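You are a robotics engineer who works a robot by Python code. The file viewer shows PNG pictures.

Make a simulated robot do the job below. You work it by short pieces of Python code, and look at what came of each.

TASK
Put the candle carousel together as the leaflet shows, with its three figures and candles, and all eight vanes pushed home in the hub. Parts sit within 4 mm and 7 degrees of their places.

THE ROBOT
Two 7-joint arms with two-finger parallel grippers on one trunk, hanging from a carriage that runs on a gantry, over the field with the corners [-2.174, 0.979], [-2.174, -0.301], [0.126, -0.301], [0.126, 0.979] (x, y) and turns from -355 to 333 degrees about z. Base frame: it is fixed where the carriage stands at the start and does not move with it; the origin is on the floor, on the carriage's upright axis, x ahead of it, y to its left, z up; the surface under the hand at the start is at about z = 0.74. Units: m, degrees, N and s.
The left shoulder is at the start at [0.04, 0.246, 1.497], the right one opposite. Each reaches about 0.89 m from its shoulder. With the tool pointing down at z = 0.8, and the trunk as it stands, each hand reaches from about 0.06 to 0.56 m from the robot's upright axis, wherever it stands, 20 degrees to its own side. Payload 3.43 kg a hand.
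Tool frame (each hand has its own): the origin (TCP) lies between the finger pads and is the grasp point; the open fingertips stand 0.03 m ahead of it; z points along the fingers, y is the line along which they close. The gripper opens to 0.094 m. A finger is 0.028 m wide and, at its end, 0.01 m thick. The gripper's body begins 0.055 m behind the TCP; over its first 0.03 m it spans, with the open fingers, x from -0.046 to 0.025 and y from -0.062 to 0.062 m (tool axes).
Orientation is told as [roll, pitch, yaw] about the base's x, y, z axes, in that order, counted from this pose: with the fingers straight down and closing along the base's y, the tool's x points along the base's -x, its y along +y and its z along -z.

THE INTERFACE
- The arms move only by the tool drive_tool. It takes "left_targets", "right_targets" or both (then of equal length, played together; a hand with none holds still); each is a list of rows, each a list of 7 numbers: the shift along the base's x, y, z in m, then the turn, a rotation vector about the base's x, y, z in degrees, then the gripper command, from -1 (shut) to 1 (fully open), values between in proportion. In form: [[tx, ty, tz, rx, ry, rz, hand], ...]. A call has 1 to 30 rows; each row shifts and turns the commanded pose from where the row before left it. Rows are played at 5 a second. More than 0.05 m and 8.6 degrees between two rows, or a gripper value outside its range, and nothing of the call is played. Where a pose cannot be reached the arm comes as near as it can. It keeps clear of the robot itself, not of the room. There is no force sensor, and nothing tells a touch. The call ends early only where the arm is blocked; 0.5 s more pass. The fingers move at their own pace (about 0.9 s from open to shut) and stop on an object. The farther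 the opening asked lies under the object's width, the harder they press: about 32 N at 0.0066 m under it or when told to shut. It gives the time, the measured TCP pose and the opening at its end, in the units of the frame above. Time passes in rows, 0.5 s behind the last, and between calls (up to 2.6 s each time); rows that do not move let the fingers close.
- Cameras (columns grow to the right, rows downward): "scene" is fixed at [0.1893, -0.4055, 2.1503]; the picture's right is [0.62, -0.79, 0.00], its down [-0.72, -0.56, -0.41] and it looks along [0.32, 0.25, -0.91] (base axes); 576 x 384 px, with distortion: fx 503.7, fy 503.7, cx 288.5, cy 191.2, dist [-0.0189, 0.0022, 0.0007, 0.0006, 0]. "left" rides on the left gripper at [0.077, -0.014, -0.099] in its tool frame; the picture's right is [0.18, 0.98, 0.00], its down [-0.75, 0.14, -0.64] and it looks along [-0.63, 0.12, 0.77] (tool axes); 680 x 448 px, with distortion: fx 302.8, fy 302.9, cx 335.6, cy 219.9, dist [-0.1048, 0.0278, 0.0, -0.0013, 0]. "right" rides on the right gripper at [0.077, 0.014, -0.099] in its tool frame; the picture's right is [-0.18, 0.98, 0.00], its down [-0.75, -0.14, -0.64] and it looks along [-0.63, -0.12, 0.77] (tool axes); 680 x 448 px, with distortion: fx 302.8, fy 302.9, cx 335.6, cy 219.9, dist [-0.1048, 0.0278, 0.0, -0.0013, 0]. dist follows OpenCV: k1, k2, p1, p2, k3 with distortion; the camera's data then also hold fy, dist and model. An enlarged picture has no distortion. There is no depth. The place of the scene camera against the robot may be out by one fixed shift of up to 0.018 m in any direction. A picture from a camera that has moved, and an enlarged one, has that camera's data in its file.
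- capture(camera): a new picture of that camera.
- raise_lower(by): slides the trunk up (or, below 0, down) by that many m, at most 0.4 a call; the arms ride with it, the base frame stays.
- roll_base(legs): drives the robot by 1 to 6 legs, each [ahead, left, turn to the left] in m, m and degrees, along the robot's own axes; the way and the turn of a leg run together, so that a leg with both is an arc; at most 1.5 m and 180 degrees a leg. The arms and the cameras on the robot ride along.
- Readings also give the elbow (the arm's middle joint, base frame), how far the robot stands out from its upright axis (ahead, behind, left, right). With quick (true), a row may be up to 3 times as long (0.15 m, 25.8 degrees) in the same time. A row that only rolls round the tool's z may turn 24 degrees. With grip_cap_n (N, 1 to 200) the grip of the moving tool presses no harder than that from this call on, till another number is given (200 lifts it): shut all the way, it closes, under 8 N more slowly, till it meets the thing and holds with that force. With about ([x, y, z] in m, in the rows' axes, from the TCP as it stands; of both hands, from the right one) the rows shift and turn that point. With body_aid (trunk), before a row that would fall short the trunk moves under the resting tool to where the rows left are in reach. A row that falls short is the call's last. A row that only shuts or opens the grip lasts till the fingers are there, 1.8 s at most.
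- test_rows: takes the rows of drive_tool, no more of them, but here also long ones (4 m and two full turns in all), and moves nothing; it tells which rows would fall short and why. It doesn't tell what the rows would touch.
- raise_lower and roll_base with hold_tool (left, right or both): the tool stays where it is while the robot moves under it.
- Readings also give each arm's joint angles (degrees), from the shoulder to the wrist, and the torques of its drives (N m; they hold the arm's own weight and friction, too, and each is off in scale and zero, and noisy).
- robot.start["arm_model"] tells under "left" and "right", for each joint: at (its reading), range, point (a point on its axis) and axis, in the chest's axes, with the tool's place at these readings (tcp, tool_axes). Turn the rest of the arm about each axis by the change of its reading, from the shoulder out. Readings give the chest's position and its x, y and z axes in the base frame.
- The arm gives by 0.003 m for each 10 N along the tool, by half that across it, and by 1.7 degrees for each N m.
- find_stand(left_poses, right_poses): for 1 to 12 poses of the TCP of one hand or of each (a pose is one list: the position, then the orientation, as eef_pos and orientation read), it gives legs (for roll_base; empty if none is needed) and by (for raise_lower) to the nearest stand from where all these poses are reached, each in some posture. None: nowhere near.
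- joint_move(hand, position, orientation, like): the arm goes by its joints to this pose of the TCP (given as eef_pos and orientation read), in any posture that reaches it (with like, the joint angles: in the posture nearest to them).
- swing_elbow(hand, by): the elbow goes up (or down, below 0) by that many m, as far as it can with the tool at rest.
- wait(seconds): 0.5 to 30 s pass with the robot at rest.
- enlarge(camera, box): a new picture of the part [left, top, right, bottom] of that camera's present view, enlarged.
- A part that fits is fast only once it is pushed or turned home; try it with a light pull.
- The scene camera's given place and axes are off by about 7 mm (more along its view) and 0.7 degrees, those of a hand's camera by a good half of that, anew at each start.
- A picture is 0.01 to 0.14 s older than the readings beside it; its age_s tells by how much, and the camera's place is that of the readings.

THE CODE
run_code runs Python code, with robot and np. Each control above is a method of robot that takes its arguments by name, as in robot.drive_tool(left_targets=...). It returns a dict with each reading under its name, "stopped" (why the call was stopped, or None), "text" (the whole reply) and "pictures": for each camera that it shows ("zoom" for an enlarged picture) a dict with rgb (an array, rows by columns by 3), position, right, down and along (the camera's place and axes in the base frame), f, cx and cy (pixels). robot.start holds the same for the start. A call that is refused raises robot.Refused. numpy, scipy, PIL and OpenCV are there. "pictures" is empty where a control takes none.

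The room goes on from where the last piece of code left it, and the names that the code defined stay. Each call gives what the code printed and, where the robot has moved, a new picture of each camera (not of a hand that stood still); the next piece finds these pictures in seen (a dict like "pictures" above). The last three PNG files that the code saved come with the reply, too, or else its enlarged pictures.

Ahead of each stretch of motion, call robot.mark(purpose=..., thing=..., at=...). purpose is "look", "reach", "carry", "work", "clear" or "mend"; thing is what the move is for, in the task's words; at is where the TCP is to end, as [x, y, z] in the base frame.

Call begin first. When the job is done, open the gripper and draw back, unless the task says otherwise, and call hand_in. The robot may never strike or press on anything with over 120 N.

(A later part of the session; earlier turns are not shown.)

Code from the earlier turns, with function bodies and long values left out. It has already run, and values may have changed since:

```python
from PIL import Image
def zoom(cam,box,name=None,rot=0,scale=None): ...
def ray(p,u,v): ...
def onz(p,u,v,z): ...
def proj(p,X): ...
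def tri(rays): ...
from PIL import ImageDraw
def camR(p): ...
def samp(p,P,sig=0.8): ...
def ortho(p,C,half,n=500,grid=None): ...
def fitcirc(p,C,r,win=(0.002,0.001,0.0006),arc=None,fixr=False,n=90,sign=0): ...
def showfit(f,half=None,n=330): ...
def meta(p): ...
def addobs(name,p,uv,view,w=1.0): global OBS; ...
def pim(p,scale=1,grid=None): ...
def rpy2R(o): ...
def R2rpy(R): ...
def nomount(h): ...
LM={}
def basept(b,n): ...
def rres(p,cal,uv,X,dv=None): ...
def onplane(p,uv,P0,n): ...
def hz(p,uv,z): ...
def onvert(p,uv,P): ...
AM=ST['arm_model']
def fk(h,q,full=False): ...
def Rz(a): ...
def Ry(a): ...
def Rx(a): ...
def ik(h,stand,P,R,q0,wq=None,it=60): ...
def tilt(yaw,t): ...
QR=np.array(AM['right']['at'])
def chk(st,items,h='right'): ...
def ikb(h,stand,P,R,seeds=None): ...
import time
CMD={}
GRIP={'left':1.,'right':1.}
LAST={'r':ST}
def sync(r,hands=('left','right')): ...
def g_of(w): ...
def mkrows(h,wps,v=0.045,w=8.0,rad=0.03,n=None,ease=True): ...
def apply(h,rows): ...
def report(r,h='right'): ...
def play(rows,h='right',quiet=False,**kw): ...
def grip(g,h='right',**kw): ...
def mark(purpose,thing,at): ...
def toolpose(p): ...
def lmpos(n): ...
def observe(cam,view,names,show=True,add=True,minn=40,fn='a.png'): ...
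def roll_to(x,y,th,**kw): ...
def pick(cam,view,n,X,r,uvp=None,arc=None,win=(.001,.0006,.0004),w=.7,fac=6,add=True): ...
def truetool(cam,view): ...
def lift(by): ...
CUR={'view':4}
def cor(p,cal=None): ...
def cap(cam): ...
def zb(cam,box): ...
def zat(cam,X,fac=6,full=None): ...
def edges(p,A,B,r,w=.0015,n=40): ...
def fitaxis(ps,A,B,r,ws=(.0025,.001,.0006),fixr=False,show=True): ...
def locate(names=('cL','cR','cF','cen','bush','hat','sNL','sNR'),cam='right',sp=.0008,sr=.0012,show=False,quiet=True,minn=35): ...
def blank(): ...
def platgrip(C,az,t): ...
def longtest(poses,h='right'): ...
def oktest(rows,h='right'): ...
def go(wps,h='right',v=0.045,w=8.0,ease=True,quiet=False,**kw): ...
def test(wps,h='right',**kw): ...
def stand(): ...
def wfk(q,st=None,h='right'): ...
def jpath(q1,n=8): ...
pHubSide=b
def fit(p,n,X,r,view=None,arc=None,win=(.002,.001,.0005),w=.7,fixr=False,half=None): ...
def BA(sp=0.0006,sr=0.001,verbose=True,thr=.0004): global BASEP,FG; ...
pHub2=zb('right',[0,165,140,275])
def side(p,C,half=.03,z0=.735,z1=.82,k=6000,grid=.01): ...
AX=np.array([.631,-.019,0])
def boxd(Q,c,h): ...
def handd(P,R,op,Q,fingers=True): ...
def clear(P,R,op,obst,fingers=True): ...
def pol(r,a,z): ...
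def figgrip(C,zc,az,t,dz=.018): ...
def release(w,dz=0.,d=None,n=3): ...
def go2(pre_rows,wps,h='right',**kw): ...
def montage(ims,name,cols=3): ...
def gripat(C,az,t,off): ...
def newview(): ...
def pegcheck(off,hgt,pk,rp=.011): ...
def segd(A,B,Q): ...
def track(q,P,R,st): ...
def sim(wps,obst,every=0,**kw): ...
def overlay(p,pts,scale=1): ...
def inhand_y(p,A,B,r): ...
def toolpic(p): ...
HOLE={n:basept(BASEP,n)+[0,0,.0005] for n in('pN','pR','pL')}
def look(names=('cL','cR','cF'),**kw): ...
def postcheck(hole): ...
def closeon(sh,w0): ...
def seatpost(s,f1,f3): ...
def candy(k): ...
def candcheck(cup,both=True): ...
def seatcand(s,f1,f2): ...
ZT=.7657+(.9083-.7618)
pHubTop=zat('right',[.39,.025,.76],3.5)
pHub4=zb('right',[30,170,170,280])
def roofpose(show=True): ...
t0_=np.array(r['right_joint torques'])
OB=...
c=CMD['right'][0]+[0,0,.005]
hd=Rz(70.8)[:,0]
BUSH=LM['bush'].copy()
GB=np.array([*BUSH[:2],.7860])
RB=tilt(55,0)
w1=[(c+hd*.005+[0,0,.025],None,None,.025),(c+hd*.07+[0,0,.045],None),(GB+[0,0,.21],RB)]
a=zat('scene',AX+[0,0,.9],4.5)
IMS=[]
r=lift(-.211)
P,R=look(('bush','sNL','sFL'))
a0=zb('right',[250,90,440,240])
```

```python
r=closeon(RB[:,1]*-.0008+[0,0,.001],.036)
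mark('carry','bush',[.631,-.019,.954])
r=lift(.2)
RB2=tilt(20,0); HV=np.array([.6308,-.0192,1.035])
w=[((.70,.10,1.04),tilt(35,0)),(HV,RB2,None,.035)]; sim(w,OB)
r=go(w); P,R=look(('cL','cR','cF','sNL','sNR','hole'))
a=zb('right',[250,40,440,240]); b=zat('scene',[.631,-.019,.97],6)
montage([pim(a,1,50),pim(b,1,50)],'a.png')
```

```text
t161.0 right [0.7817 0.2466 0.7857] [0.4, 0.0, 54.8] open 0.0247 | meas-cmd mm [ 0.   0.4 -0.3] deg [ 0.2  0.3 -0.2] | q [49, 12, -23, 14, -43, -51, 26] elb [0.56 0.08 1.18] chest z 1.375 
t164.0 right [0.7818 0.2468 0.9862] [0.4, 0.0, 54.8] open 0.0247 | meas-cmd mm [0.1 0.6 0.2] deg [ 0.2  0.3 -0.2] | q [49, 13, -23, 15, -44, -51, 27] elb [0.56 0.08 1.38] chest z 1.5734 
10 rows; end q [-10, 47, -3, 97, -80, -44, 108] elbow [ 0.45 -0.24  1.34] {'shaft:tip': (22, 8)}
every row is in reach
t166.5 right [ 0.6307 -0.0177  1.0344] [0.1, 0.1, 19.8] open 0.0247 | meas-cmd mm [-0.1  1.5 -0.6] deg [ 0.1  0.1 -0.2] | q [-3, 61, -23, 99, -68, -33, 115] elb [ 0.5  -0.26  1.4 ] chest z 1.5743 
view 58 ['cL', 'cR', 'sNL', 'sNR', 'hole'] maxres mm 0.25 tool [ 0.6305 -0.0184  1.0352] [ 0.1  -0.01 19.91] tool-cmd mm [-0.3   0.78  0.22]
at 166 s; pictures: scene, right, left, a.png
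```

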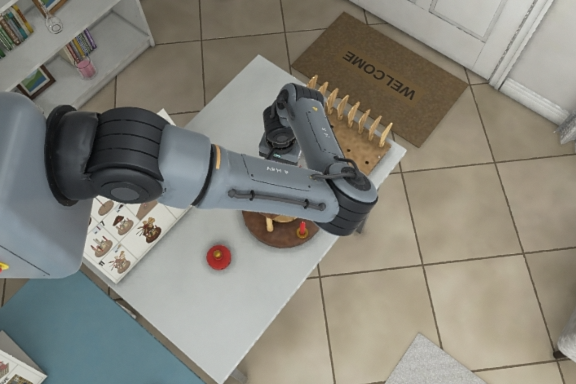

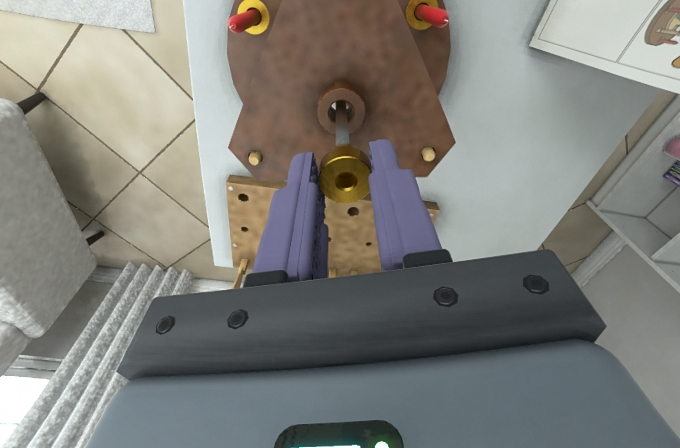

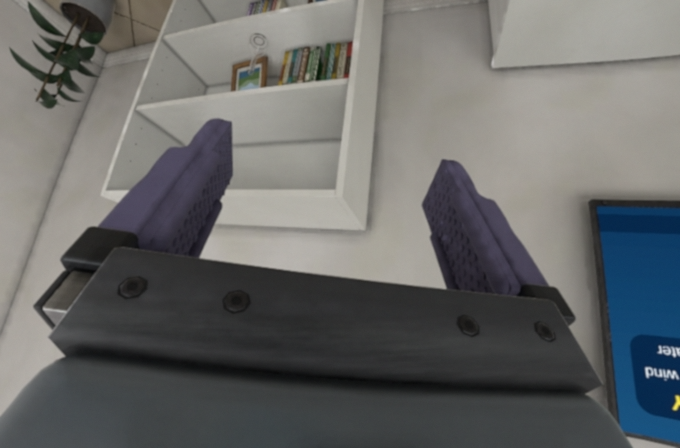

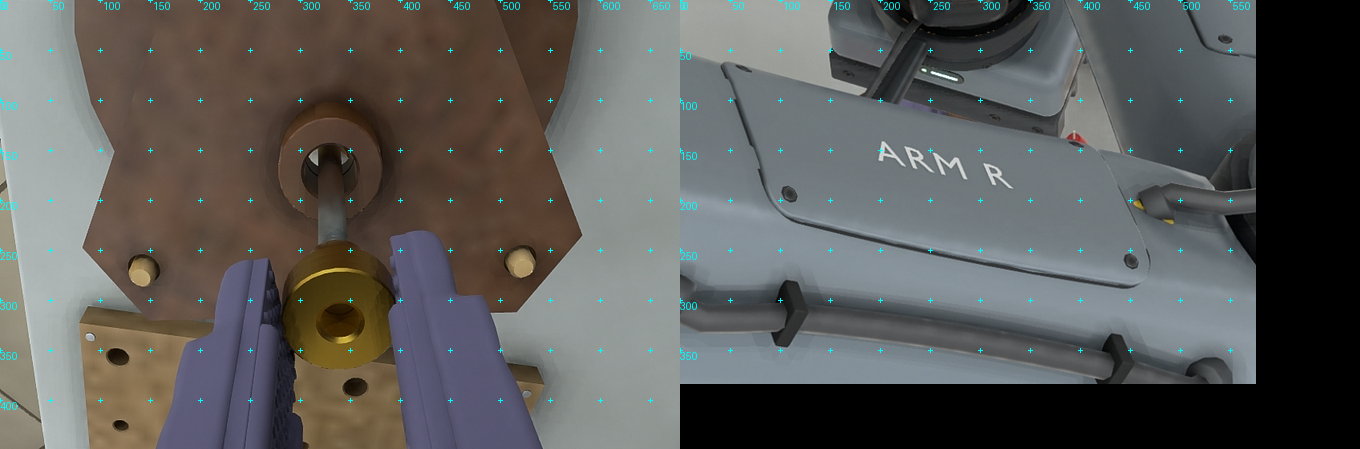

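```python
IMS=[]; v=CUR['view']
for n in('pL','pR'): fit(zat('right',[*HOLE[n][:2],ZT],6),'top'+n,[*HOLE[n][:2],ZT],.0036,None,win=(.001,.0005,.0003)); print(HOLE[n])
f0=fit(zat('right',[.631,-.019,.9228],5),'rb',[.631,-.019,.9228],.0167,arc='near',win=(.001,.0005))
X=P+R@np.array([.0003,0,.0204]); f1=fit(zat('right',X,4),'bush',X,.0129,arc='far',win=(.001,.0005)); print(X)
montage(IMS,'a.png',4); IMS=[]
print(fitaxis([(zat('right',[.631,-.019,.95],5),0,1)],[.6308,-.0192,.935],[.6308,-.0192,.965],.004,fixr=True,ws=(.002,.001),show=False))
```

```text
right toppL [0.6593 0.0604 0.9122] 0.0036 64 0.041
[0.6586 0.0601 0.7657]
right toppR [ 0.6863 -0.0831  0.9122] 0.00371 58 0.039
[ 0.6859 -0.0828  0.7657]
right rb [ 0.6313 -0.0191  0.9228] 0.01711 79 0.03
right bush [ 0.6306 -0.0185  1.0148] 0.01261 68 0.042
[ 0.6302 -0.0185  1.0148]
(array([ 0.631 , -0.0192,  0.935 ]), array([ 0.632, -0.019,  0.965]), np.float64(0.004), np.float64(1.5553239900868883e-05))
at 166 s; pictures: a.png
```

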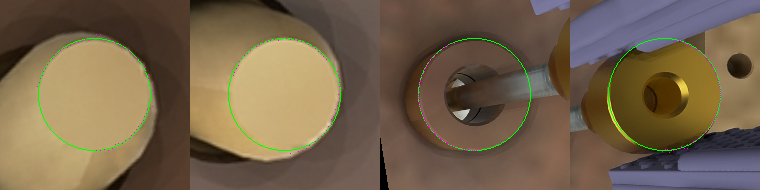

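```python
c=CMD['right'][0]+[.0007,-.0007,0]; t0_=np.array(r['right_joint torques'])
r=go([(c-[0,0,.005],None,None,.008),(c-[0,0,.022],None,None,.006)]); dt=np.array(r['right_joint torques'])-t0_; print(dt)
P,R=look(('cL','cR','sNL','sNR','hole'))
assert P[2]-CMD['right'][0][2]<.002
t0_=np.array(r['right_joint torques'])
r=go([((c[0],c[1],.973),None,None,.015),((c[0],c[1],.9542-.0035),None,None,.006)]); print(np.array(r['right_joint torques'])-t0_)
P,R=look(('cL','cR','sNL','sNR','hole')); print('flange bottom',P[2]-.0314)
pim(zb('right',[250,40,440,240])).save('a.png')
```

```text
t167.7 right [ 0.6312 -0.0182  1.0128] [0.1, 0.1, 19.9] open 0.0247 | meas-cmd mm [-0.3  1.7 -0.2] deg [ 0.1  0.1 -0.1] | q [-3, 58, -24, 95, -65, -34, 111] elb [ 0.49 -0.25  1.39] chest z 1.5743 
[-0.53 -0.31  0.26  0.36  0.09 -0.26 -0.02]
view 59 ['cL', 'cR', 'sNL', 'sNR', 'hole'] maxres mm 0.29 tool [ 0.6307 -0.0191  1.0133] [ 0.08 -0.01 20.01] tool-cmd mm [-0.77  0.8   0.34]
t169.5 right [ 0.6335 -0.02    0.9554] [0.1, 0.1, 19.9] open 0.0247 | meas-cmd mm [ 2.  -0.1  4.7] deg [ 0.1  0.1 -0.1] | q [-1, 52, -28, 84, -56, -34, 101] elb [ 0.49 -0.23  1.36] chest z 1.5746 
[-2.63 -2.09 -2.55 -2.37  0.56  0.08 -0.02]
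view 60 ['cL', 'cR', 'sNL', 'hole'] maxres mm 0.15 tool [ 0.633  -0.0189  0.9558] [ 0.13 -0.03 20.05] tool-cmd mm [1.46 1.04 5.13]
flange bottom 0.9244302881877312
at 170 s; pictures: scene, right, a.png
```

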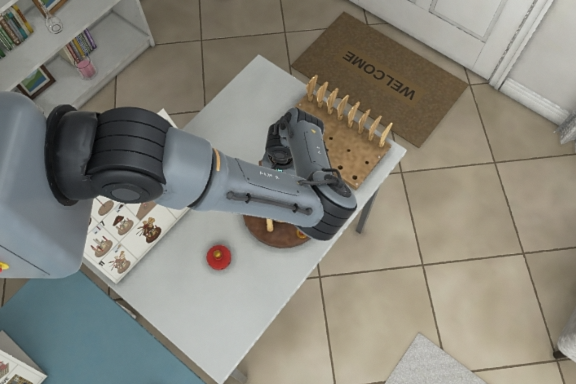

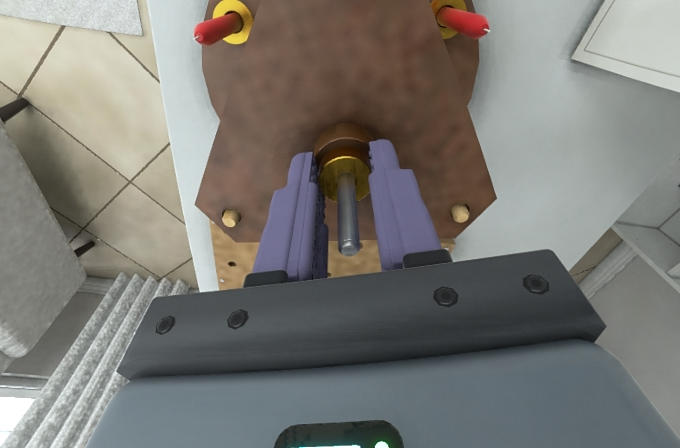

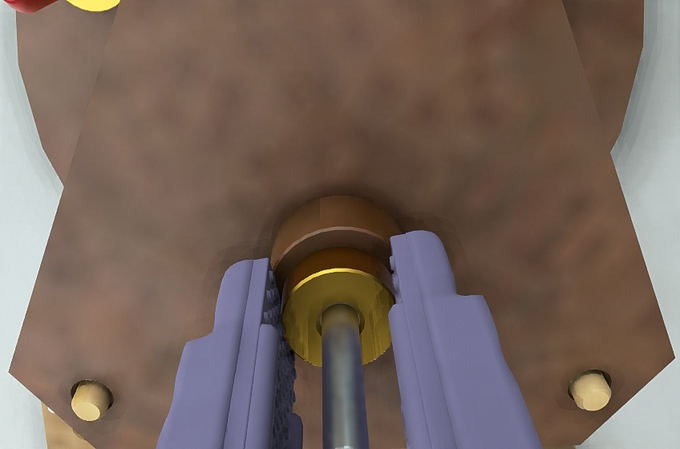

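```python
p=zat('right',[.631,-.019,.925],6); q=cor(p); C=np.array([.6315,-.0191,0]); d=C[:2]-q['position'][:2]; d/=np.linalg.norm(d)
ims=[]
for rr in(.017,.013):
    th=np.arctan2(-d[1],-d[0])+np.radians(np.linspace(-70,70,500)); z=np.linspace(.94,.90,400); T_,Z_=np.meshgrid(th,z)
    Pp=np.stack([C[0]+rr*np.cos(T_),C[1]+rr*np.sin(T_),Z_],-1); im=Image.fromarray(np.clip(np.nan_to_num(samp(p,Pp,.1))*1.6,0,255).astype(np.uint8)); dr=ImageDraw.Draw(im)
    for zz in np.arange(.90,.9401,.005): y=(.94-zz)*10000; dr.text((0,y-5),'%.3f'%zz,fill=(0,255,255)); dr.line([240,y,260,y],fill=(0,255,255))
    ims.append(im)
montage(ims+[pim(p)],'a.png',2)
```

```text
at 170 s; pictures: a.png
```

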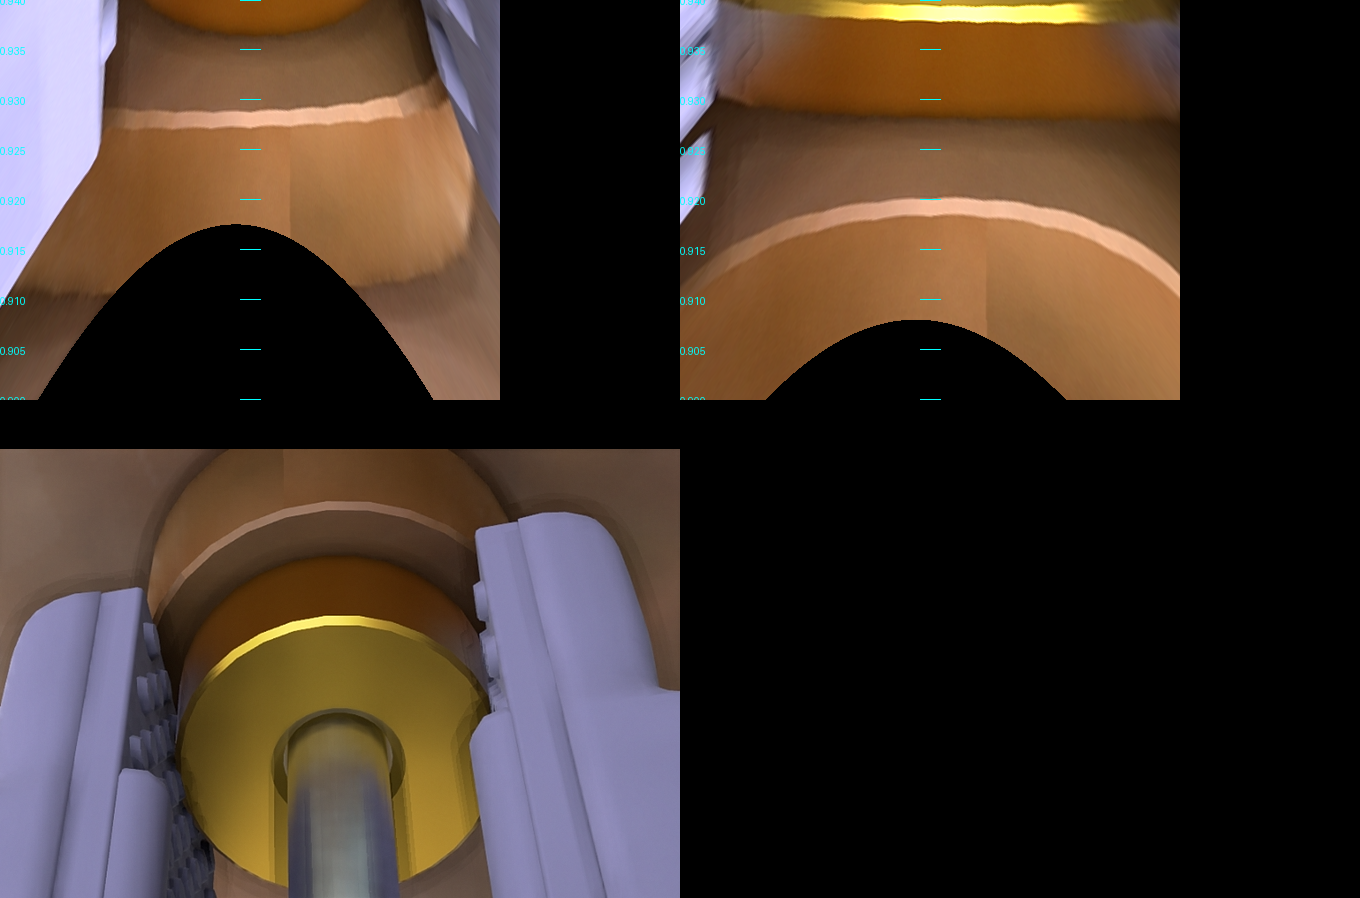

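```python
IMS=[]
pHs=zb('scene',[172,228,268,292])
fa=fit(pHubTop,'hub',[.389,.0255,.760],.035,win=(.004,.0015,.0007),arc='far'); fb=fit(pHub4,'hub',[.389,.0255,.760],.035,win=(.004,.0015,.0007),arc=(60,150)); fc=fit(pHs,'hub',[.389,.0255,.760],.035,win=(.004,.0015,.0007),arc='far')
X,e=tri([ray(cor(f['p']),*f['uv']) for f in(fa,fc)]); print(X,e)
montage([i.resize((300,300)) for i in IMS],'b.png')
def unwrap(p,C,rr,a0,a1,z0,z1,k=12000,gain=1.5,grid=.005):
    th=np.radians(np.arange(a0,a1,np.degrees(1/k/rr))); z=np.arange(z1,z0,-1/k); T_,Z_=np.meshgrid(th,z)
    Pp=np.stack([C[0]+rr*np.cos(T_),C[1]+rr*np.sin(T_),Z_],-1); im=Image.fromarray(np.clip(np.nan_to_num(samp(p,Pp,.1))*gain,0,255).astype(np.uint8)); dr=ImageDraw.Draw(im)
    for zz in np.arange(np.ceil(z0/grid)*grid,z1,grid):
        y=(z1-zz)*k; dr.text((0,y-5),'%.3f'%zz,fill=(0,255,255))
        for aa in np.arange(np.ceil(a0/10)*10,a1,10):
            x=np.radians(aa-a0)*rr*k; dr.line([x-3,y,x+3,y],fill=(0,255,255)); dr.line([x,y-3,x,y+3],fill=(0,255,255)); dr.text((x,0),'%d'%aa,fill=(0,255,255))
    return im
HC=X; HR=(fa['r']+fc['r'])/2
montage([unwrap(p,HC,HR,120,290,.735,.765,k=10000) for p in(pHubSide,pHub2,pHub4)],'a.png',1)
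```

```text
right hub [0.3933 0.0286 0.76  ] 0.03478 75 0.046
right hub [0.3935 0.027  0.76  ] 0.03685 67 0.103
scene hub [0.3927 0.029  0.76  ] 0.03491 89 0.068
[0.3928 0.0293 0.759 ] [np.float64(6.170886208440542e-06), np.float64(6.170886208530591e-06)]
at 170 s; pictures: b.png, a.png
```

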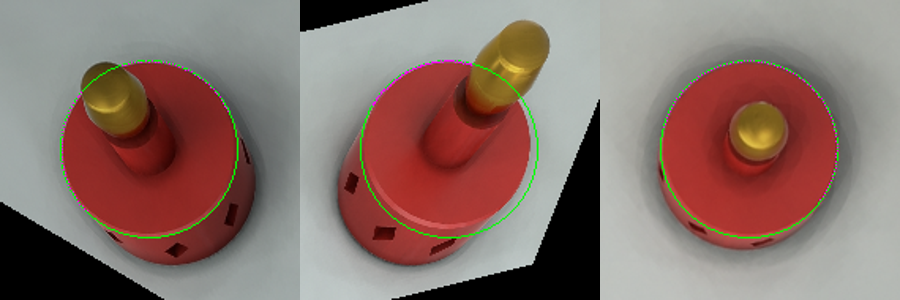

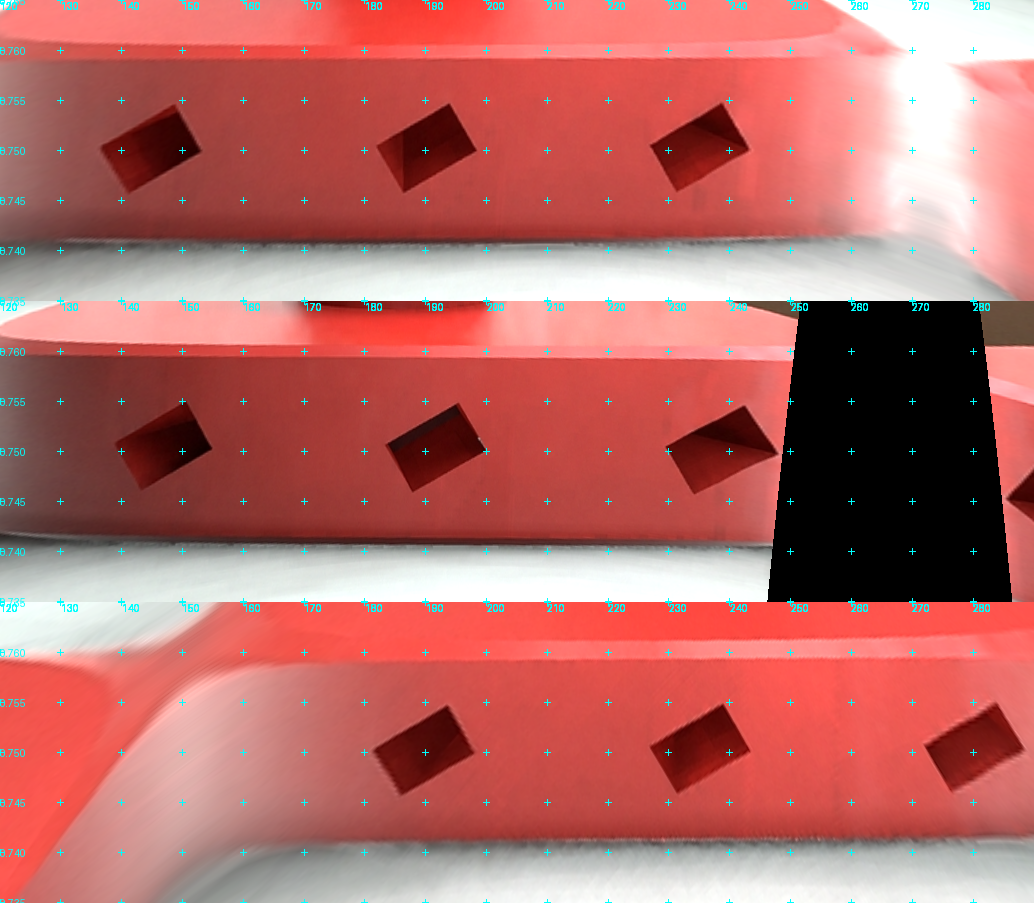

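```python
ZS=.965
def vaneframe(phi,opt=1):
    f=np.radians(phi); a=-np.array([np.cos(f),np.sin(f),0]); t=np.array([-np.sin(f),np.cos(f),0]); w=opt*(np.cos(np.radians(30))*t+np.array([0,0,.5])); return np.c_[w,np.cross(w,a),a]
VR=np.c_[[1,0,0],[0,1,0],[0,0,-1.]]   # w, n, a in the rack
assert np.allclose(np.cross(VR[:,0],VR[:,2]),VR[:,1])
def inspose(phi,beta,opt,gap=0.,s=.085):
    V=vaneframe(phi,opt); return pol(.035+s+gap,phi,ZS),V@VR.T@tilt(0,beta)
def okq(q): return q[1]>-8 and (q[5]>-103 or abs(q[6])>60)
def scan(st,beta,opt):
    out=[]; q=np.array([0,40,0,90,0,-60,0.])
    for phi in range(-50,-215,-15):
        P,R=inspose(phi,beta,opt,.02); best=None
        for sd in (q,[0,50,0,90,-40,-60,0 if opt>0 else 150],[0,50,0,90,40,-60,-60 if opt>0 else -150]):
            qq,e,pts=ik('right',st,P,R,sd,it=25)
            if e<.002 and okq(qq): best=qq; break
        if best is not None:
            q=best; rg=np.array(AM['right']['range']); out.append((phi,int(np.minimum(q-rg[:,0],rg[:,1]-q).min())))
    return out
t0=time.time()
for st in [(.126,-.05,60,1.30),(.126,.05,55,1.32),(.126,-.15,70,1.28)]:
    sh=wfk(QR,st)[2][1]; print(st,'shoulder',sh.round(3))
    for beta in (10,25,40):
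        d=[np.linalg.norm(np.array([.981,y,.847])-tilt(0,beta)[:,2]*.19-sh) for y in(-.1325,.147)]
        print('  beta',beta,'reach',np.round(d,3))
        for opt in(1,-1): print('     opt',opt,scan(st,beta,opt))
print(time.time()-t0)
```

```text
(0.126, -0.05, 60, 1.3) shoulder [ 0.359 -0.138  1.3  ]
  beta 10 reach [0.646 0.706]
     opt 1 [(-50, 13), (-65, 7), (-80, 10), (-95, 13), (-155, 2)]
     opt -1 [(-50, 11), (-65, 6), (-80, 1), (-95, 5), (-110, 9), (-170, 2), (-185, 10)]
  beta 25 reach [0.61  0.673]
     opt 1 [(-50, 18), (-65, 14), (-80, 16), (-95, 16)]
     opt -1 [(-50, 12), (-65, 16), (-95, 1), (-110, 5), (-125, 9), (-170, 4), (-185, 7)]
  beta 40 reach [0.587 0.652]
     opt 1 [(-50, 20), (-65, 20), (-80, 22)]
     opt -1 [(-65, 4), (-80, 17), (-95, 17), (-110, 12), (-125, 4), (-170, 1), (-185, 1), (-200, 5)]
(0.126, 0.05, 55, 1.32) shoulder [ 0.351 -0.058  1.32 ]
  beta 10 reach [0.666 0.693]
     opt 1 [(-50, 4), (-65, 6), (-80, 2), (-95, 6), (-110, 12), (-170, 4)]
     opt -1 [(-50, 2), (-65, 8), (-80, 1), (-110, 3), (-125, 8), (-185, 3)]
  beta 25 reach [0.631 0.66 ]
     opt 1 [(-50, 5), (-65, 8), (-80, 9), (-95, 13)]
     opt -1 [(-65, 7), (-80, 1), (-125, 4), (-185, 3), (-200, 11)]
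  beta 40 reach [0.609 0.639]
     opt 1 [(-50, 11), (-65, 14), (-80, 17), (-95, 17)]
     opt -1 [(-65, 14), (-80, 26), (-95, 15), (-110, 7), (-125, 1), (-140, 4), (-200, 1)]
(0.126, -0.15, 70, 1.28) shoulder [ 0.371 -0.197  1.28 ]
  beta 10 reach [0.63  0.715]
     opt 1 [(-50, 9), (-65, 10), (-80, 14), (-155, 12)]
     opt -1 [(-50, 8), (-65, 1), (-80, 5), (-95, 10), (-155, 5), (-170, 9)]
  beta 25 reach [0.594 0.683]
     opt 1 [(-50, 16), (-65, 17), (-80, 20), (-140, 8)]
     opt -1 [(-50, 10), (-80, 1), (-95, 5), (-110, 10), (-170, 1), (-185, 8)]
  beta 40 reach [0.57  0.662]
     opt 1 [(-50, 20), (-65, 24), (-125, 7)]
     opt -1 [(-50, 12), (-65, 15), (-80, 21), (-95, 18), (-110, 12), (-125, 2)]
9.548943042755127
at 170 s; pictures: none, as the robot has not moved
```

```python
RG=np.array(AM['right']['range'],float)
def margin(q): return min(np.minimum(q-RG[:,0],RG[:,1]-q).min(),q[1]+10,(q[5]+106) if abs(q[6])<60 else 99)
rng=np.random.default_rng(0)
def sector(st,beta,opt,p0,p1):
    P,R=inspose((p0+p1)/2,beta,opt); res=[]; seen_=[]
    for k in range(7):
        sd=np.array([rng.uniform(-30,50),rng.uniform(0,80),rng.uniform(-60,80),80,rng.uniform(-70,70),rng.uniform(-90,60),rng.uniform(-160,160)])
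        q,e,pts=ik('right',st,P,R,sd,it=30)
        if e>.002 or any(abs(q-s).max()<15 for s in seen_): continue
        seen_.append(q); m=margin(q); ends=[]
        for pe in(p0,p1):
            qq=q
            for phi in np.linspace((p0+p1)/2,pe,4)[1:]:
                qq,e,pts=ik('right',st,*inspose(phi,beta,opt,.04 if phi==pe else 0),qq,it=16); m=min(m,margin(qq) if e<.002 else -99)
            ends.append((qq.round(0).astype(int).tolist(),pts[3].round(2).tolist()))
        res.append((round(m),ends))
    return max(res,key=lambda x:x[0]) if res else (-99,)
t0=time.time()
for st in [(.126,-.05,60,1.30),(.126,.05,55,1.32)]:
    for beta in (15,30,45):
        for opt in(1,-1):
            for p0,p1 in((-105,-15),(-130,-40),(-160,-70)):
                s=sector(st,beta,opt,p0,p1)
                if s[0]>0: print(st,beta,opt,(p0,p1),s)
print(time.time()-t0)
```

```text
(0.126, -0.05, 60, 1.3) 45 1 (-105, -15) (2, [([-64, -6, 21, 114, 27, 54, 102], [0.19, -0.38, 1.13]), ([-9, 61, -16, 47, -8, 112, 116], [0.61, -0.28, 1.13])])
10.30060601234436
at 170 s; pictures: none, as the robot has not moved
```

```python
t0=time.time(); found=[]
for st3 in [(.126,-.02,58),(.126,.10,50),(.126,-.15,60)]:
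  for z in (1.42,1.54):
    for beta in (15,35):
        for opt in(1,-1):
            for p0,p1 in((-120,-30),(-145,-55),(-170,-80),(-200,-110)):
                s=sector((*st3,z),beta,opt,p0,p1)
                if s[0]>3: found.append((s[0],st3,z,beta,opt,(p0,p1),s[1]))
for x in sorted(found,key=lambda x:-x[0])[:22]: print(x)
print(time.time()-t0)
```

```text
(23, (0.126, -0.15, 60), 1.54, 35, -1, (-170, -80), [([-32, 16, -39, 87, 61, 9, -88], [0.35, -0.41, 1.24]), ([5, 58, -71, 43, 12, 84, -81], [0.61, -0.35, 1.34])])
(16, (0.126, 0.1, 50), 1.54, 35, -1, (-200, -110), [([-41, 6, -26, 87, 67, 13, -82], [0.23, -0.2, 1.27]), ([-30, 47, -36, 35, 43, 90, -59], [0.46, -0.25, 1.31])])
(16, (0.126, -0.15, 60), 1.42, 35, -1, (-170, -80), [([-37, 27, -45, 115, 68, -1, -102], [0.39, -0.45, 1.16]), ([-5, 81, -66, 76, 28, 72, -66], [0.65, -0.4, 1.34])])
(15, (0.126, -0.15, 60), 1.42, 15, -1, (-145, -55), [([-46, 35, -40, 110, 67, 15, -92], [0.42, -0.49, 1.2]), ([13, 67, -69, 48, 14, 98, -73], [0.64, -0.35, 1.27])])
(14, (0.126, -0.02, 58), 1.54, 35, -1, (-170, -80), [([-47, 19, -30, 89, 56, 21, -81], [0.32, -0.35, 1.3]), ([0, 52, -69, 22, 6, 101, -93], [0.57, -0.24, 1.31])])
(14, (0.126, -0.15, 60), 1.42, 35, -1, (-145, -55), [([-32, 61, -64, 115, 70, 5, -80], [0.56, -0.46, 1.25]), ([54, 65, -124, 48, -9, 98, -100], [0.68, -0.28, 1.31])])
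(12, (0.126, -0.15, 60), 1.42, 15, -1, (-170, -80), [([-39, 2, -32, 106, 68, 17, -109], [0.26, -0.4, 1.14]), ([-26, 70, -47, 71, 58, 66, -45], [0.61, -0.43, 1.29])])
(8, (0.126, -0.02, 58), 1.42, 35, -1, (-170, -80), [([-51, 38, -45, 116, 74, 9, -88], [0.41, -0.39, 1.23]), ([-30, 73, -47, 59, 55, 88, -47], [0.6, -0.32, 1.31])])
(8, (0.126, -0.15, 60), 1.42, 15, 1, (-145, -55), [([-43, -2, -19, 98, 64, 38, 83], [0.23, -0.41, 1.15]), ([-19, 54, -20, 53, 16, 92, 115], [0.57, -0.41, 1.21])])
(7, (0.126, -0.02, 58), 1.42, 35, -1, (-200, -110), [([-43, -3, -29, 112, 70, 9, -108], [0.22, -0.28, 1.15]), ([-41, 77, -63, 82, 77, 46, -48], [0.6, -0.34, 1.33])])
(6, (0.126, -0.02, 58), 1.42, 15, 1, (-145, -55), [([-56, 0, -10, 98, 63, 44, 97], [0.21, -0.34, 1.21]), ([-21, 53, -18, 38, 9, 109, 108], [0.56, -0.3, 1.21])])
(6, (0.126, -0.02, 58), 1.42, 15, -1, (-170, -80), [([-54, 11, -29, 109, 70, 22, -96], [0.26, -0.36, 1.2]), ([-42, 57, -19, 56, 59, 91, -39], [0.54, -0.35, 1.26])])
(5, (0.126, 0.1, 50), 1.42, 35, -1, (-200, -110), [([-52, 13, -31, 116, 70, 8, -98], [0.23, -0.26, 1.19]), ([-53, 67, -37, 64, 76, 69, -36], [0.51, -0.3, 1.31])])
(5, (0.126, -0.15, 60), 1.54, 15, -1, (-170, -80), [([-28, -5, -25, 73, 68, 25, -90], [0.26, -0.33, 1.23]), ([-9, 45, -45, 35, 36, 88, -60], [0.55, -0.37, 1.29])])
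(4, (0.126, -0.02, 58), 1.42, 35, -1, (-145, -55), [([-45, 64, -63, 107, 80, 17, -69], [0.54, -0.37, 1.29]), ([23, 67, -95, 36, 31, 111, -70], [0.64, -0.23, 1.27])])
(4, (0.126, -0.02, 58), 1.54, 35, -1, (-200, -110), [([-32, -6, -23, 82, 69, 13, -89], [0.23, -0.22, 1.24]), ([-35, 52, -45, 55, 54, 66, -55], [0.51, -0.34, 1.34])])
(4, (0.126, 0.1, 50), 1.42, 15, -1, (-170, -80), [([-61, 23, -27, 107, 71, 24, -83], [0.26, -0.31, 1.24]), ([-33, 59, -20, 42, 33, 108, -59], [0.51, -0.27, 1.25])])
34.61480975151062
at 170 s; pictures: none, as the robot has not moved
```

```python
def sweep_poses(p0,b0,b1,opt,s1=.11,n=7,dphi=90):
    return [inspose(p0+dphi*u,b0+(b1-b0)*u,opt,0,.085+(s1-.085)*u) for u in np.linspace(0,1,n)]
def trial(st,p0,b0,b1,opt):
    poses=[inspose(p0,b0,opt,.04)]+sweep_poses(p0,b0,b1,opt,n=5); res=[]; seen_=[]
    for sd in ([-20,40,-20,90,30,40,100*opt],[-20,60,-50,90,60,10,90*opt],[0,20,20,90,10,70,120*opt]):
        q,e,pts=ik('right',st,*poses[1],sd,it=30)
        if e>.002 or any(abs(q-s).max()<12 for s in seen_): continue
        seen_.append(q); m=99; qs=[]
        for P,R in poses:
            q,e,pts=ik('right',st,P,R,q,it=14); m=min(m,margin(q) if e<.002 else -99); qs.append((q.round(0).astype(int).tolist(),pts[3].round(2).tolist()))
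        res.append((round(m),qs[1],qs[-1]))
    return max(res,key=lambda x:x[0]) if res else (-99,)
t0=time.time(); found=[]
for st in [(.126,-.02,58,1.32),(.126,.06,52,1.32),(.126,-.12,60,1.30),(.126,-.05,45,1.30),(.126,-.2,65,1.28)]:
    sh=wfk(QR,st)[2][1]
    for b0 in (20,30,40):
        d=max(np.linalg.norm(np.array([.981,y,.847])-tilt(0,b0)[:,2]*.19-sh) for y in(-.1325,.147))
        for opt,p0s,b1 in((1,(-85,-95,-105),55),(-1,(-105,-120,-135),-50)):
            for p0 in p0s:
                s=trial(st,p0,b0,b1,opt)
                if s[0]>3: found.append((s[0],round(d,3),st,b0,opt,p0,s[1],s[2]))
for x in sorted(found,key=lambda x:-x[0])[:25]: print(x)
print(time.time()-t0)
```

```text
(14, np.float64(0.734), (0.126, -0.2, 65, 1.28), 20, -1, -105, ([-47, 9, 54, 123, -62, 25, -96], [0.34, -0.51, 1.04]), ([-6, 58, -6, 58, -41, 93, -89], [0.63, -0.38, 1.1]))
(13, np.float64(0.734), (0.126, -0.05, 45, 1.3), 20, -1, -120, ([-47, 11, 47, 122, -61, 25, -100], [0.23, -0.42, 1.06]), ([1, 57, -17, 59, -40, 92, -91], [0.55, -0.37, 1.11]))
(13, np.float64(0.715), (0.126, -0.05, 45, 1.3), 30, -1, -120, ([-48, 20, 46, 121, -64, 26, -97], [0.27, -0.45, 1.08]), ([1, 57, -17, 59, -40, 92, -91], [0.55, -0.37, 1.11]))
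(13, np.float64(0.717), (0.126, -0.2, 65, 1.28), 30, -1, -105, ([-48, 19, 53, 121, -65, 27, -93], [0.39, -0.52, 1.06]), ([-6, 58, -6, 58, -41, 93, -89], [0.63, -0.38, 1.1]))
(12, np.float64(0.702), (0.126, -0.05, 45, 1.3), 40, -1, -135, ([-49, 11, 47, 130, -64, 15, -92], [0.23, -0.42, 1.07]), ([-20, 44, 18, 72, -50, 75, -98], [0.46, -0.41, 1.07]))
(12, np.float64(0.705), (0.126, -0.2, 65, 1.28), 40, -1, -120, ([-48, 10, 53, 130, -65, 16, -87], [0.34, -0.51, 1.05]), ([-24, 43, 26, 72, -52, 74, -96], [0.55, -0.43, 1.05]))
(11, np.float64(0.702), (0.126, -0.05, 45, 1.3), 40, -1, -120, ([-49, 30, 45, 119, -66, 28, -94], [0.32, -0.47, 1.1]), ([1, 57, -16, 59, -40, 92, -90], [0.55, -0.37, 1.11]))
(11, np.float64(0.705), (0.126, -0.2, 65, 1.28), 40, -1, -105, ([-50, 29, 52, 119, -68, 29, -91], [0.45, -0.53, 1.08]), ([-6, 58, -6, 58, -41, 93, -89], [0.63, -0.38, 1.1]))
(10, np.float64(0.715), (0.126, -0.12, 60, 1.3), 20, -1, -105, ([-51, 14, 54, 116, -65, 34, -103], [0.33, -0.47, 1.08]), ([-3, 60, -17, 54, -31, 101, -84], [0.62, -0.34, 1.12]))
(10, np.float64(0.698), (0.126, -0.12, 60, 1.3), 30, -1, -120, ([-51, 4, 55, 125, -65, 23, -98], [0.27, -0.45, 1.07]), ([-25, 50, 15, 66, -49, 86, -98], [0.56, -0.39, 1.1]))
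(10, np.float64(0.734), (0.126, -0.05, 45, 1.3), 20, 1, -105, ([-50, 4, 36, 117, -32, 39, 78], [0.19, -0.39, 1.06]), ([22, 55, -42, 47, -29, 103, 102], [0.59, -0.31, 1.11]))
(9, np.float64(0.686), (0.126, -0.12, 60, 1.3), 40, -1, -120, ([-53, 13, 54, 124, -68, 24, -95], [0.32, -0.47, 1.09]), ([-25, 50, 15, 66, -49, 86, -98], [0.56, -0.39, 1.1]))
(9, np.float64(0.734), (0.126, -0.05, 45, 1.3), 20, -1, -105, ([-48, 31, 43, 111, -62, 37, -102], [0.33, -0.47, 1.09]), ([26, 55, -49, 45, -19, 106, -71], [0.59, -0.31, 1.12]))
(9, np.float64(0.715), (0.126, -0.05, 45, 1.3), 30, -1, -105, ([-49, 41, 41, 109, -65, 39, -101], [0.38, -0.48, 1.12]), ([25, 55, -49, 45, -19, 106, -71], [0.59, -0.31, 1.12]))
(9, np.float64(0.715), (0.126, -0.05, 45, 1.3), 30, -1, -135, ([-49, 1, 46, 131, -60, 14, -97], [0.18, -0.39, 1.06]), ([-20, 44, 18, 72, -51, 75, -98], [0.46, -0.4, 1.07]))
(9, np.float64(0.702), (0.126, -0.05, 45, 1.3), 40, -1, -105, ([-49, 51, 38, 107, -67, 42, -102], [0.43, -0.49, 1.15]), ([25, 55, -48, 45, -18, 106, -70], [0.59, -0.31, 1.12]))
(8, np.float64(0.715), (0.126, -0.12, 60, 1.3), 20, 1, -95, ([-49, -2, 47, 114, -41, 43, 77], [0.25, -0.42, 1.06]), ([9, 59, -31, 48, -26, 106, 103], [0.63, -0.3, 1.12]))
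(8, np.float64(0.698), (0.126, -0.12, 60, 1.3), 30, -1, -105, ([-53, 23, 53, 114, -68, 35, -102], [0.38, -0.49, 1.1]), ([-3, 60, -17, 54, -31, 101, -84], [0.62, -0.34, 1.12]))
(8, np.float64(0.715), (0.126, -0.05, 45, 1.3), 30, 1, -105, ([-53, 4, 26, 117, -12, 41, 82], [0.18, -0.4, 1.07]), ([20, 55, -41, 48, -26, 102, 104], [0.58, -0.32, 1.11]))
(8, np.float64(0.702), (0.126, -0.05, 45, 1.3), 40, 1, -105, ([-53, 6, 15, 117, 9, 42, 87], [0.18, -0.41, 1.08]), ([19, 55, -39, 49, -22, 102, 109], [0.58, -0.32, 1.11]))
(7, np.float64(0.698), (0.126, -0.12, 60, 1.3), 30, 1, -95, ([-53, -3, 37, 115, -21, 45, 82], [0.23, -0.43, 1.07]), ([9, 59, -30, 48, -25, 106, 105], [0.63, -0.3, 1.12]))
(7, np.float64(0.686), (0.126, -0.12, 60, 1.3), 40, 1, -95, ([-55, -1, 26, 116, 2, 46, 88], [0.23, -0.44, 1.08]), ([7, 58, -28, 49, -22, 105, 108], [0.63, -0.3, 1.11]))
(7, np.float64(0.734), (0.126, -0.2, 65, 1.28), 20, 1, -85, ([-44, 3, 47, 115, -43, 39, 81], [0.31, -0.49, 1.02]), ([24, 56, -43, 41, -21, 108, 112], [0.66, -0.29, 1.1]))
(7, np.float64(0.717), (0.126, -0.2, 65, 1.28), 30, 1, -85, ([-47, 0, 40, 116, -26, 40, 84], [0.29, -0.49, 1.03]), ([24, 56, -42, 41, -21, 108, 112], [0.66, -0.29, 1.1]))
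(7, np.float64(0.717), (0.126, -0.2, 65, 1.28), 30, 1, -95, ([-54, -2, 29, 122, -7, 37, 83], [0.26, -0.5, 1.06]), ([6, 58, -20, 52, -32, 98, 101], [0.64, -0.34, 1.1]))
15.862729549407959
at 170 s; pictures: none, as the robot has not moved
```

```python
t0=time.time(); found=[]
for st in [(.126,-.02,58,1.40),(.126,.05,50,1.38),(.126,-.10,60,1.40),(.126,-.05,48,1.38),(.126,.08,62,1.39)]:
    sh=wfk(QR,st)[2][1]
    for b0 in (20,30):
        d=[round(float(np.linalg.norm(np.array([.981,y,.847])-tilt(0,b0)[:,2]*.19-sh)),3) for y in(-.1325,-.0125,.147)]
        for opt,p0s,b1 in((1,(-95,-110,-125),50),(-1,(-115,-130,-145),-45)):
            for p0 in p0s:
                s=trial(st,p0,b0,b1,opt)
                if s[0]>3: found.append((s[0],d,st,b0,opt,p0,s[1],s[2]))
for x in sorted(found,key=lambda x:-x[0])[:24]: print(x)
print(time.time()-t0)
```

```text
(13, [0.664, 0.684, 0.741], (0.126, -0.05, 48, 1.38), 30, 1, -125, ([-48, 15, -12, 103, 53, 40, 93], [0.25, -0.41, 1.14]), ([-5, 47, -17, 48, 1, 97, 118], [0.52, -0.34, 1.14]))
(12, [0.673, 0.694, 0.75], (0.126, -0.1, 60, 1.4), 20, -1, -145, ([-50, 48, -38, 115, 68, 12, -85], [0.48, -0.45, 1.23]), ([-29, 34, 0, 58, 53, 84, -30], [0.47, -0.38, 1.14]))
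(12, [0.657, 0.678, 0.735], (0.126, -0.1, 60, 1.4), 30, 1, -125, ([-48, 4, -7, 99, 55, 44, 94], [0.26, -0.4, 1.15]), ([-18, 43, -2, 49, 4, 97, 118], [0.54, -0.34, 1.15]))
(12, [0.682, 0.702, 0.757], (0.126, -0.05, 48, 1.38), 20, -1, -130, ([-35, 74, -57, 112, 68, 18, -70], [0.54, -0.44, 1.28]), ([-5, 42, -16, 45, 38, 100, -29], [0.51, -0.33, 1.12]))
(12, [0.682, 0.702, 0.757], (0.126, -0.05, 48, 1.38), 20, -1, -145, ([-42, 61, -48, 118, 68, 10, -83], [0.47, -0.46, 1.23]), ([-20, 41, -12, 59, 53, 83, -27], [0.46, -0.38, 1.13]))
(11, [0.664, 0.684, 0.741], (0.126, -0.05, 48, 1.38), 30, -1, -130, ([-26, 82, -66, 113, 62, 20, -67], [0.57, -0.42, 1.31]), ([-5, 42, -16, 45, 39, 100, -28], [0.51, -0.33, 1.12]))
(10, [0.682, 0.702, 0.757], (0.126, -0.05, 48, 1.38), 20, 1, -125, ([-51, 27, -17, 106, 55, 35, 96], [0.3, -0.45, 1.16]), ([-5, 47, -17, 48, 4, 97, 120], [0.52, -0.34, 1.14]))
(9, [0.673, 0.694, 0.75], (0.126, -0.1, 60, 1.4), 20, 1, -125, ([-52, 14, -11, 102, 54, 39, 95], [0.3, -0.44, 1.17]), ([-18, 43, -2, 49, 6, 97, 119], [0.53, -0.34, 1.15]))
(9, [0.673, 0.694, 0.75], (0.126, -0.1, 60, 1.4), 20, -1, -130, ([-47, 64, -48, 109, 72, 17, -72], [0.56, -0.43, 1.27]), ([-16, 38, -2, 45, 39, 100, -32], [0.52, -0.33, 1.14]))
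(9, [0.657, 0.678, 0.735], (0.126, -0.1, 60, 1.4), 30, -1, -145, ([-45, 61, -49, 117, 70, 8, -79], [0.55, -0.43, 1.25]), ([-28, 34, 0, 57, 56, 84, -27], [0.47, -0.37, 1.14]))
(9, [0.664, 0.684, 0.741], (0.126, -0.05, 48, 1.38), 30, -1, -145, ([-34, 72, -59, 120, 66, 8, -77], [0.53, -0.44, 1.26]), ([-20, 41, -13, 58, 56, 83, -24], [0.46, -0.37, 1.13]))
(8, [0.657, 0.665, 0.708], (0.126, -0.02, 58, 1.4), 30, 1, -125, ([-54, 3, 1, 97, 53, 49, 102], [0.24, -0.34, 1.18]), ([-18, 45, -2, 40, 1, 107, 116], [0.53, -0.28, 1.16]))
(7, [0.657, 0.678, 0.735], (0.126, -0.1, 60, 1.4), 30, -1, -130, ([-38, 74, -61, 110, 71, 16, -67], [0.6, -0.4, 1.3]), ([-16, 38, -2, 45, 40, 100, -30], [0.52, -0.33, 1.13]))
(6, [0.657, 0.665, 0.708], (0.126, -0.02, 58, 1.4), 30, -1, -130, ([-55, 1, 49, 106, -60, 31, -116], [0.24, -0.36, 1.19]), ([-18, 50, -9, 40, -24, 108, -93], [0.55, -0.29, 1.18]))
(5, [0.674, 0.682, 0.723], (0.126, -0.02, 58, 1.4), 20, -1, -130, ([-55, -5, 47, 107, -53, 35, -117], [0.21, -0.34, 1.19]), ([-19, 50, -9, 40, -24, 108, -92], [0.55, -0.29, 1.18]))
(5, [0.674, 0.682, 0.723], (0.126, -0.02, 58, 1.4), 20, -1, -145, ([-58, 52, -38, 111, 74, 18, -76], [0.48, -0.4, 1.26]), ([-30, 32, 12, 52, 45, 97, -29], [0.45, -0.31, 1.14]))
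(4, [0.674, 0.682, 0.723], (0.126, -0.02, 58, 1.4), 20, 1, -125, ([-59, 12, -3, 99, 52, 46, 102], [0.27, -0.38, 1.2]), ([-18, 45, -2, 40, 2, 107, 117], [0.53, -0.28, 1.16]))
(4, [0.661, 0.662, 0.696], (0.126, 0.05, 50, 1.38), 30, 1, -125, ([-58, 9, 3, 100, 48, 50, 105], [0.21, -0.32, 1.18]), ([-11, 49, -11, 37, -2, 111, 116], [0.53, -0.25, 1.15]))
11.469987392425537
at 170 s; pictures: none, as the robot has not moved
```

```python
import inspect
print(VR, ZS, HC, HR)
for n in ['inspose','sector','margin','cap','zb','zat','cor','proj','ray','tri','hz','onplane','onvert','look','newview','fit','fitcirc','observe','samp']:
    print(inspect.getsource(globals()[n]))
print(AM['right']['range'])
print({k:v for k,v in LAST['r'].items() if k not in('pictures','text')})
ps=cap('scene'); pr=cap('right')
montage([pim(ps,1.5),pim(pr,1.3)],'a.png',2)
```

```text
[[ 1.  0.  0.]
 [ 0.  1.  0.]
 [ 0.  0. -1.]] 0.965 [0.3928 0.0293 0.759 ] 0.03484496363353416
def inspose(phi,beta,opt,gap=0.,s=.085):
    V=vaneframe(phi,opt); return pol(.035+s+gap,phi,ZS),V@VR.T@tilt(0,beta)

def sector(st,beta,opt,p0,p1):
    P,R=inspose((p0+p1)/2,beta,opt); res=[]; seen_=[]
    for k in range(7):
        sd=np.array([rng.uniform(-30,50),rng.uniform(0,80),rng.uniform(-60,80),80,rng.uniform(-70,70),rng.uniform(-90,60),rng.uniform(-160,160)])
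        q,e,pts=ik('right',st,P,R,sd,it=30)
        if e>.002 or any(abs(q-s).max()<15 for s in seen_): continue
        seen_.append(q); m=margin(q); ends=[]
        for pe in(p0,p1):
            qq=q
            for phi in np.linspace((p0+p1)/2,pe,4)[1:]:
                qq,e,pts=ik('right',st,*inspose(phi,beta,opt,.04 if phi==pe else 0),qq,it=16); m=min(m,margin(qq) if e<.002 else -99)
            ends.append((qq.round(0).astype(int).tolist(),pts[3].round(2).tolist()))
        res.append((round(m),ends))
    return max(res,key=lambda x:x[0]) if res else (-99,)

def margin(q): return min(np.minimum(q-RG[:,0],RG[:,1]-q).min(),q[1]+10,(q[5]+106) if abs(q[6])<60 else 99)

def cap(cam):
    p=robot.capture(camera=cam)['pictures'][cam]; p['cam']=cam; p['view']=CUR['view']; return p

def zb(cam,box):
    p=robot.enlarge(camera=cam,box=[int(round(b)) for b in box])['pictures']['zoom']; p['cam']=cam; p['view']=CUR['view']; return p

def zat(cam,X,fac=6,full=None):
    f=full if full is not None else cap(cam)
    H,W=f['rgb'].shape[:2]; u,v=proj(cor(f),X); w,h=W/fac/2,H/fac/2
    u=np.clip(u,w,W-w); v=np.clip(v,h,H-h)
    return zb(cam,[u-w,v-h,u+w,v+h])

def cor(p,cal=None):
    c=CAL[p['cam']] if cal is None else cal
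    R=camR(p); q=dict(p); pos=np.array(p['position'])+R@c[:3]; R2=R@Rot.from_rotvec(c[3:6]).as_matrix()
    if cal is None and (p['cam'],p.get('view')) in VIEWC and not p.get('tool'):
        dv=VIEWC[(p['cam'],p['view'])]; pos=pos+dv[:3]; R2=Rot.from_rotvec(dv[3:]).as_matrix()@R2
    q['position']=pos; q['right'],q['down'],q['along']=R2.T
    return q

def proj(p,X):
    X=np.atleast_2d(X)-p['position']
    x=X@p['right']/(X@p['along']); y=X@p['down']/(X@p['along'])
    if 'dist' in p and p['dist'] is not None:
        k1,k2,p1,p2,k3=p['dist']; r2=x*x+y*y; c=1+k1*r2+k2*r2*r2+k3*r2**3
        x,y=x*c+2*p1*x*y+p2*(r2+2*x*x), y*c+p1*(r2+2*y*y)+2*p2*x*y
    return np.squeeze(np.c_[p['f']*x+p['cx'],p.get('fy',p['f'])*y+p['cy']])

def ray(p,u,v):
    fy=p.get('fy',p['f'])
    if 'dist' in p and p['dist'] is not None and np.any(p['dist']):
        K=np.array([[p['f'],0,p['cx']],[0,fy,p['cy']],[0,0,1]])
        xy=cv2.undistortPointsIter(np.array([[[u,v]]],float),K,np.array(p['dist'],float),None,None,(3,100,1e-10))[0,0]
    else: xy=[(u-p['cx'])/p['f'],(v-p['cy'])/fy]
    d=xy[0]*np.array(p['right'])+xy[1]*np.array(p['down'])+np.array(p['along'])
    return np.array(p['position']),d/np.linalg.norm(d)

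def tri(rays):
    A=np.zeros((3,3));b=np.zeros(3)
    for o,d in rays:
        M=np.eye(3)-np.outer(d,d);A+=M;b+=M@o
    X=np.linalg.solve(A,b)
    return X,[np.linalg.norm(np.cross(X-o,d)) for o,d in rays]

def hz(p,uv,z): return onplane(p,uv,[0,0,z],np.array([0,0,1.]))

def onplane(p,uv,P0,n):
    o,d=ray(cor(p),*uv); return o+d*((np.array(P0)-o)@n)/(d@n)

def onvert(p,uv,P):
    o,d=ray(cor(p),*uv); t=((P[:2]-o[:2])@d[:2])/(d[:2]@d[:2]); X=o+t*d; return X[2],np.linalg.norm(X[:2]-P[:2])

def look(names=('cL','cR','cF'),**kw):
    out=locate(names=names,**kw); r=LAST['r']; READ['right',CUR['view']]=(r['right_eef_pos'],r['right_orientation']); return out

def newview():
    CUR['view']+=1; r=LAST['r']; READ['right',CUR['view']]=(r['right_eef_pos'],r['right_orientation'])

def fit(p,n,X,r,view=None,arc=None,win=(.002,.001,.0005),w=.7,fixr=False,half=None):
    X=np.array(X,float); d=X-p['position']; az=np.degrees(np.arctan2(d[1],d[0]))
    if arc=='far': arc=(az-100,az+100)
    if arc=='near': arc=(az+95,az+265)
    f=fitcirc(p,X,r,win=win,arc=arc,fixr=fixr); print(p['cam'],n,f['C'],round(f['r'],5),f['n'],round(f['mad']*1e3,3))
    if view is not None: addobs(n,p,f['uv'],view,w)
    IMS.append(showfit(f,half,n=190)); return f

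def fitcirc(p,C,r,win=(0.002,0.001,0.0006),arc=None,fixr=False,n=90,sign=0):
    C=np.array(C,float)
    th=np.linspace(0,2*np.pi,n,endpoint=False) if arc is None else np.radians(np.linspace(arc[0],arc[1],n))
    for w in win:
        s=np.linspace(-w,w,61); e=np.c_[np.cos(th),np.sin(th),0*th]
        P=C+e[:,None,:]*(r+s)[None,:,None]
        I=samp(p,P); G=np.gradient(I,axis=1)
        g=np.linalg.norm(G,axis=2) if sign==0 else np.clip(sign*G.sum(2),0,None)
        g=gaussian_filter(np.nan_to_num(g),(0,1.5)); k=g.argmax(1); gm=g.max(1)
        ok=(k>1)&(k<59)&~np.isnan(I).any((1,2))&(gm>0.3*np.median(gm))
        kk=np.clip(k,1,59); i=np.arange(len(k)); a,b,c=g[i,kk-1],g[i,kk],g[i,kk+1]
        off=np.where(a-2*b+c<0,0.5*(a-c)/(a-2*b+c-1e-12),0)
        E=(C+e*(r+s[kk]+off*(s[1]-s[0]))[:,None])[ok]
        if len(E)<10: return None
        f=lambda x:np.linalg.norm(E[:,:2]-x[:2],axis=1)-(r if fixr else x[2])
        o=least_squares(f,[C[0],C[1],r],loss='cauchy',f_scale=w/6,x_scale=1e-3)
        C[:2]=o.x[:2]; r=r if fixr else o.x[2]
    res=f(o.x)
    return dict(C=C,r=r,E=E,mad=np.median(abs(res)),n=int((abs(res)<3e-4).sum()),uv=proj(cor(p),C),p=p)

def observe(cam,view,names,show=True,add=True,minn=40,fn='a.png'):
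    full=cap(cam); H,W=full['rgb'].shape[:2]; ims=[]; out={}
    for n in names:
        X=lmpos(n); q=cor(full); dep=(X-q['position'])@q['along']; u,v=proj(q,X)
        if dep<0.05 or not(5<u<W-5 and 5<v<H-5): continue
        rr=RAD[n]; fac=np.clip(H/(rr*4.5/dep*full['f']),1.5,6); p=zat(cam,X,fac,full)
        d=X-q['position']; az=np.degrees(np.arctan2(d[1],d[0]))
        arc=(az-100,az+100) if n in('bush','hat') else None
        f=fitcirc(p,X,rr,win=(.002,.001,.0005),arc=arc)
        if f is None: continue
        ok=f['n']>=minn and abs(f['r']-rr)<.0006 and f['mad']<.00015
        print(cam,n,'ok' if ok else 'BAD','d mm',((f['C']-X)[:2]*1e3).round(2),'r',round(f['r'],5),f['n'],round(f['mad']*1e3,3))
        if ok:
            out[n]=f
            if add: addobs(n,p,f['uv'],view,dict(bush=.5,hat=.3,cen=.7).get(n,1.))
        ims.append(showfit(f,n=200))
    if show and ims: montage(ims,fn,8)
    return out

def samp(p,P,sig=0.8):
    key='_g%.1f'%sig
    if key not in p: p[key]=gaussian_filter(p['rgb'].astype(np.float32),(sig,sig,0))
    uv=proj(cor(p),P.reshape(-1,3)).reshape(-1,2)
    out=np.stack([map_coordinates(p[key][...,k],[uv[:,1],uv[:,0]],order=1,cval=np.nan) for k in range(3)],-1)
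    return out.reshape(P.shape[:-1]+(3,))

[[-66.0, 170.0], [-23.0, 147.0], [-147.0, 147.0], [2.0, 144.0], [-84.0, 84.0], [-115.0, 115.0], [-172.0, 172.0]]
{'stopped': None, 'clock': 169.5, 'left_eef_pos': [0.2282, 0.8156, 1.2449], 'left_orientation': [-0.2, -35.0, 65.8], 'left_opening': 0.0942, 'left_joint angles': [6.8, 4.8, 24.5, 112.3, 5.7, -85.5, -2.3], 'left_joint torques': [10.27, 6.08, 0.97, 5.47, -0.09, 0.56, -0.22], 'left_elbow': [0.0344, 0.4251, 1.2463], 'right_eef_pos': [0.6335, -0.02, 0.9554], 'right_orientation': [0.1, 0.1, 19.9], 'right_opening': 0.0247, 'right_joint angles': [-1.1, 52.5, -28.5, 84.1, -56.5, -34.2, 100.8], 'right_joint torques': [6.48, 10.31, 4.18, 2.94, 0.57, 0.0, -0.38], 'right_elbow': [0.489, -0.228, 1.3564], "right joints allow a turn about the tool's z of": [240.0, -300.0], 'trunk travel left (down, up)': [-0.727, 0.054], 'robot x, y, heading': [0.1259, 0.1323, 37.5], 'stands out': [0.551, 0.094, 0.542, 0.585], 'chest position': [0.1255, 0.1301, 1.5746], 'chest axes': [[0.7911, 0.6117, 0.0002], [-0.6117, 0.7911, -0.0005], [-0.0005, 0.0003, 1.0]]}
at 170 s; pictures: a.png
```

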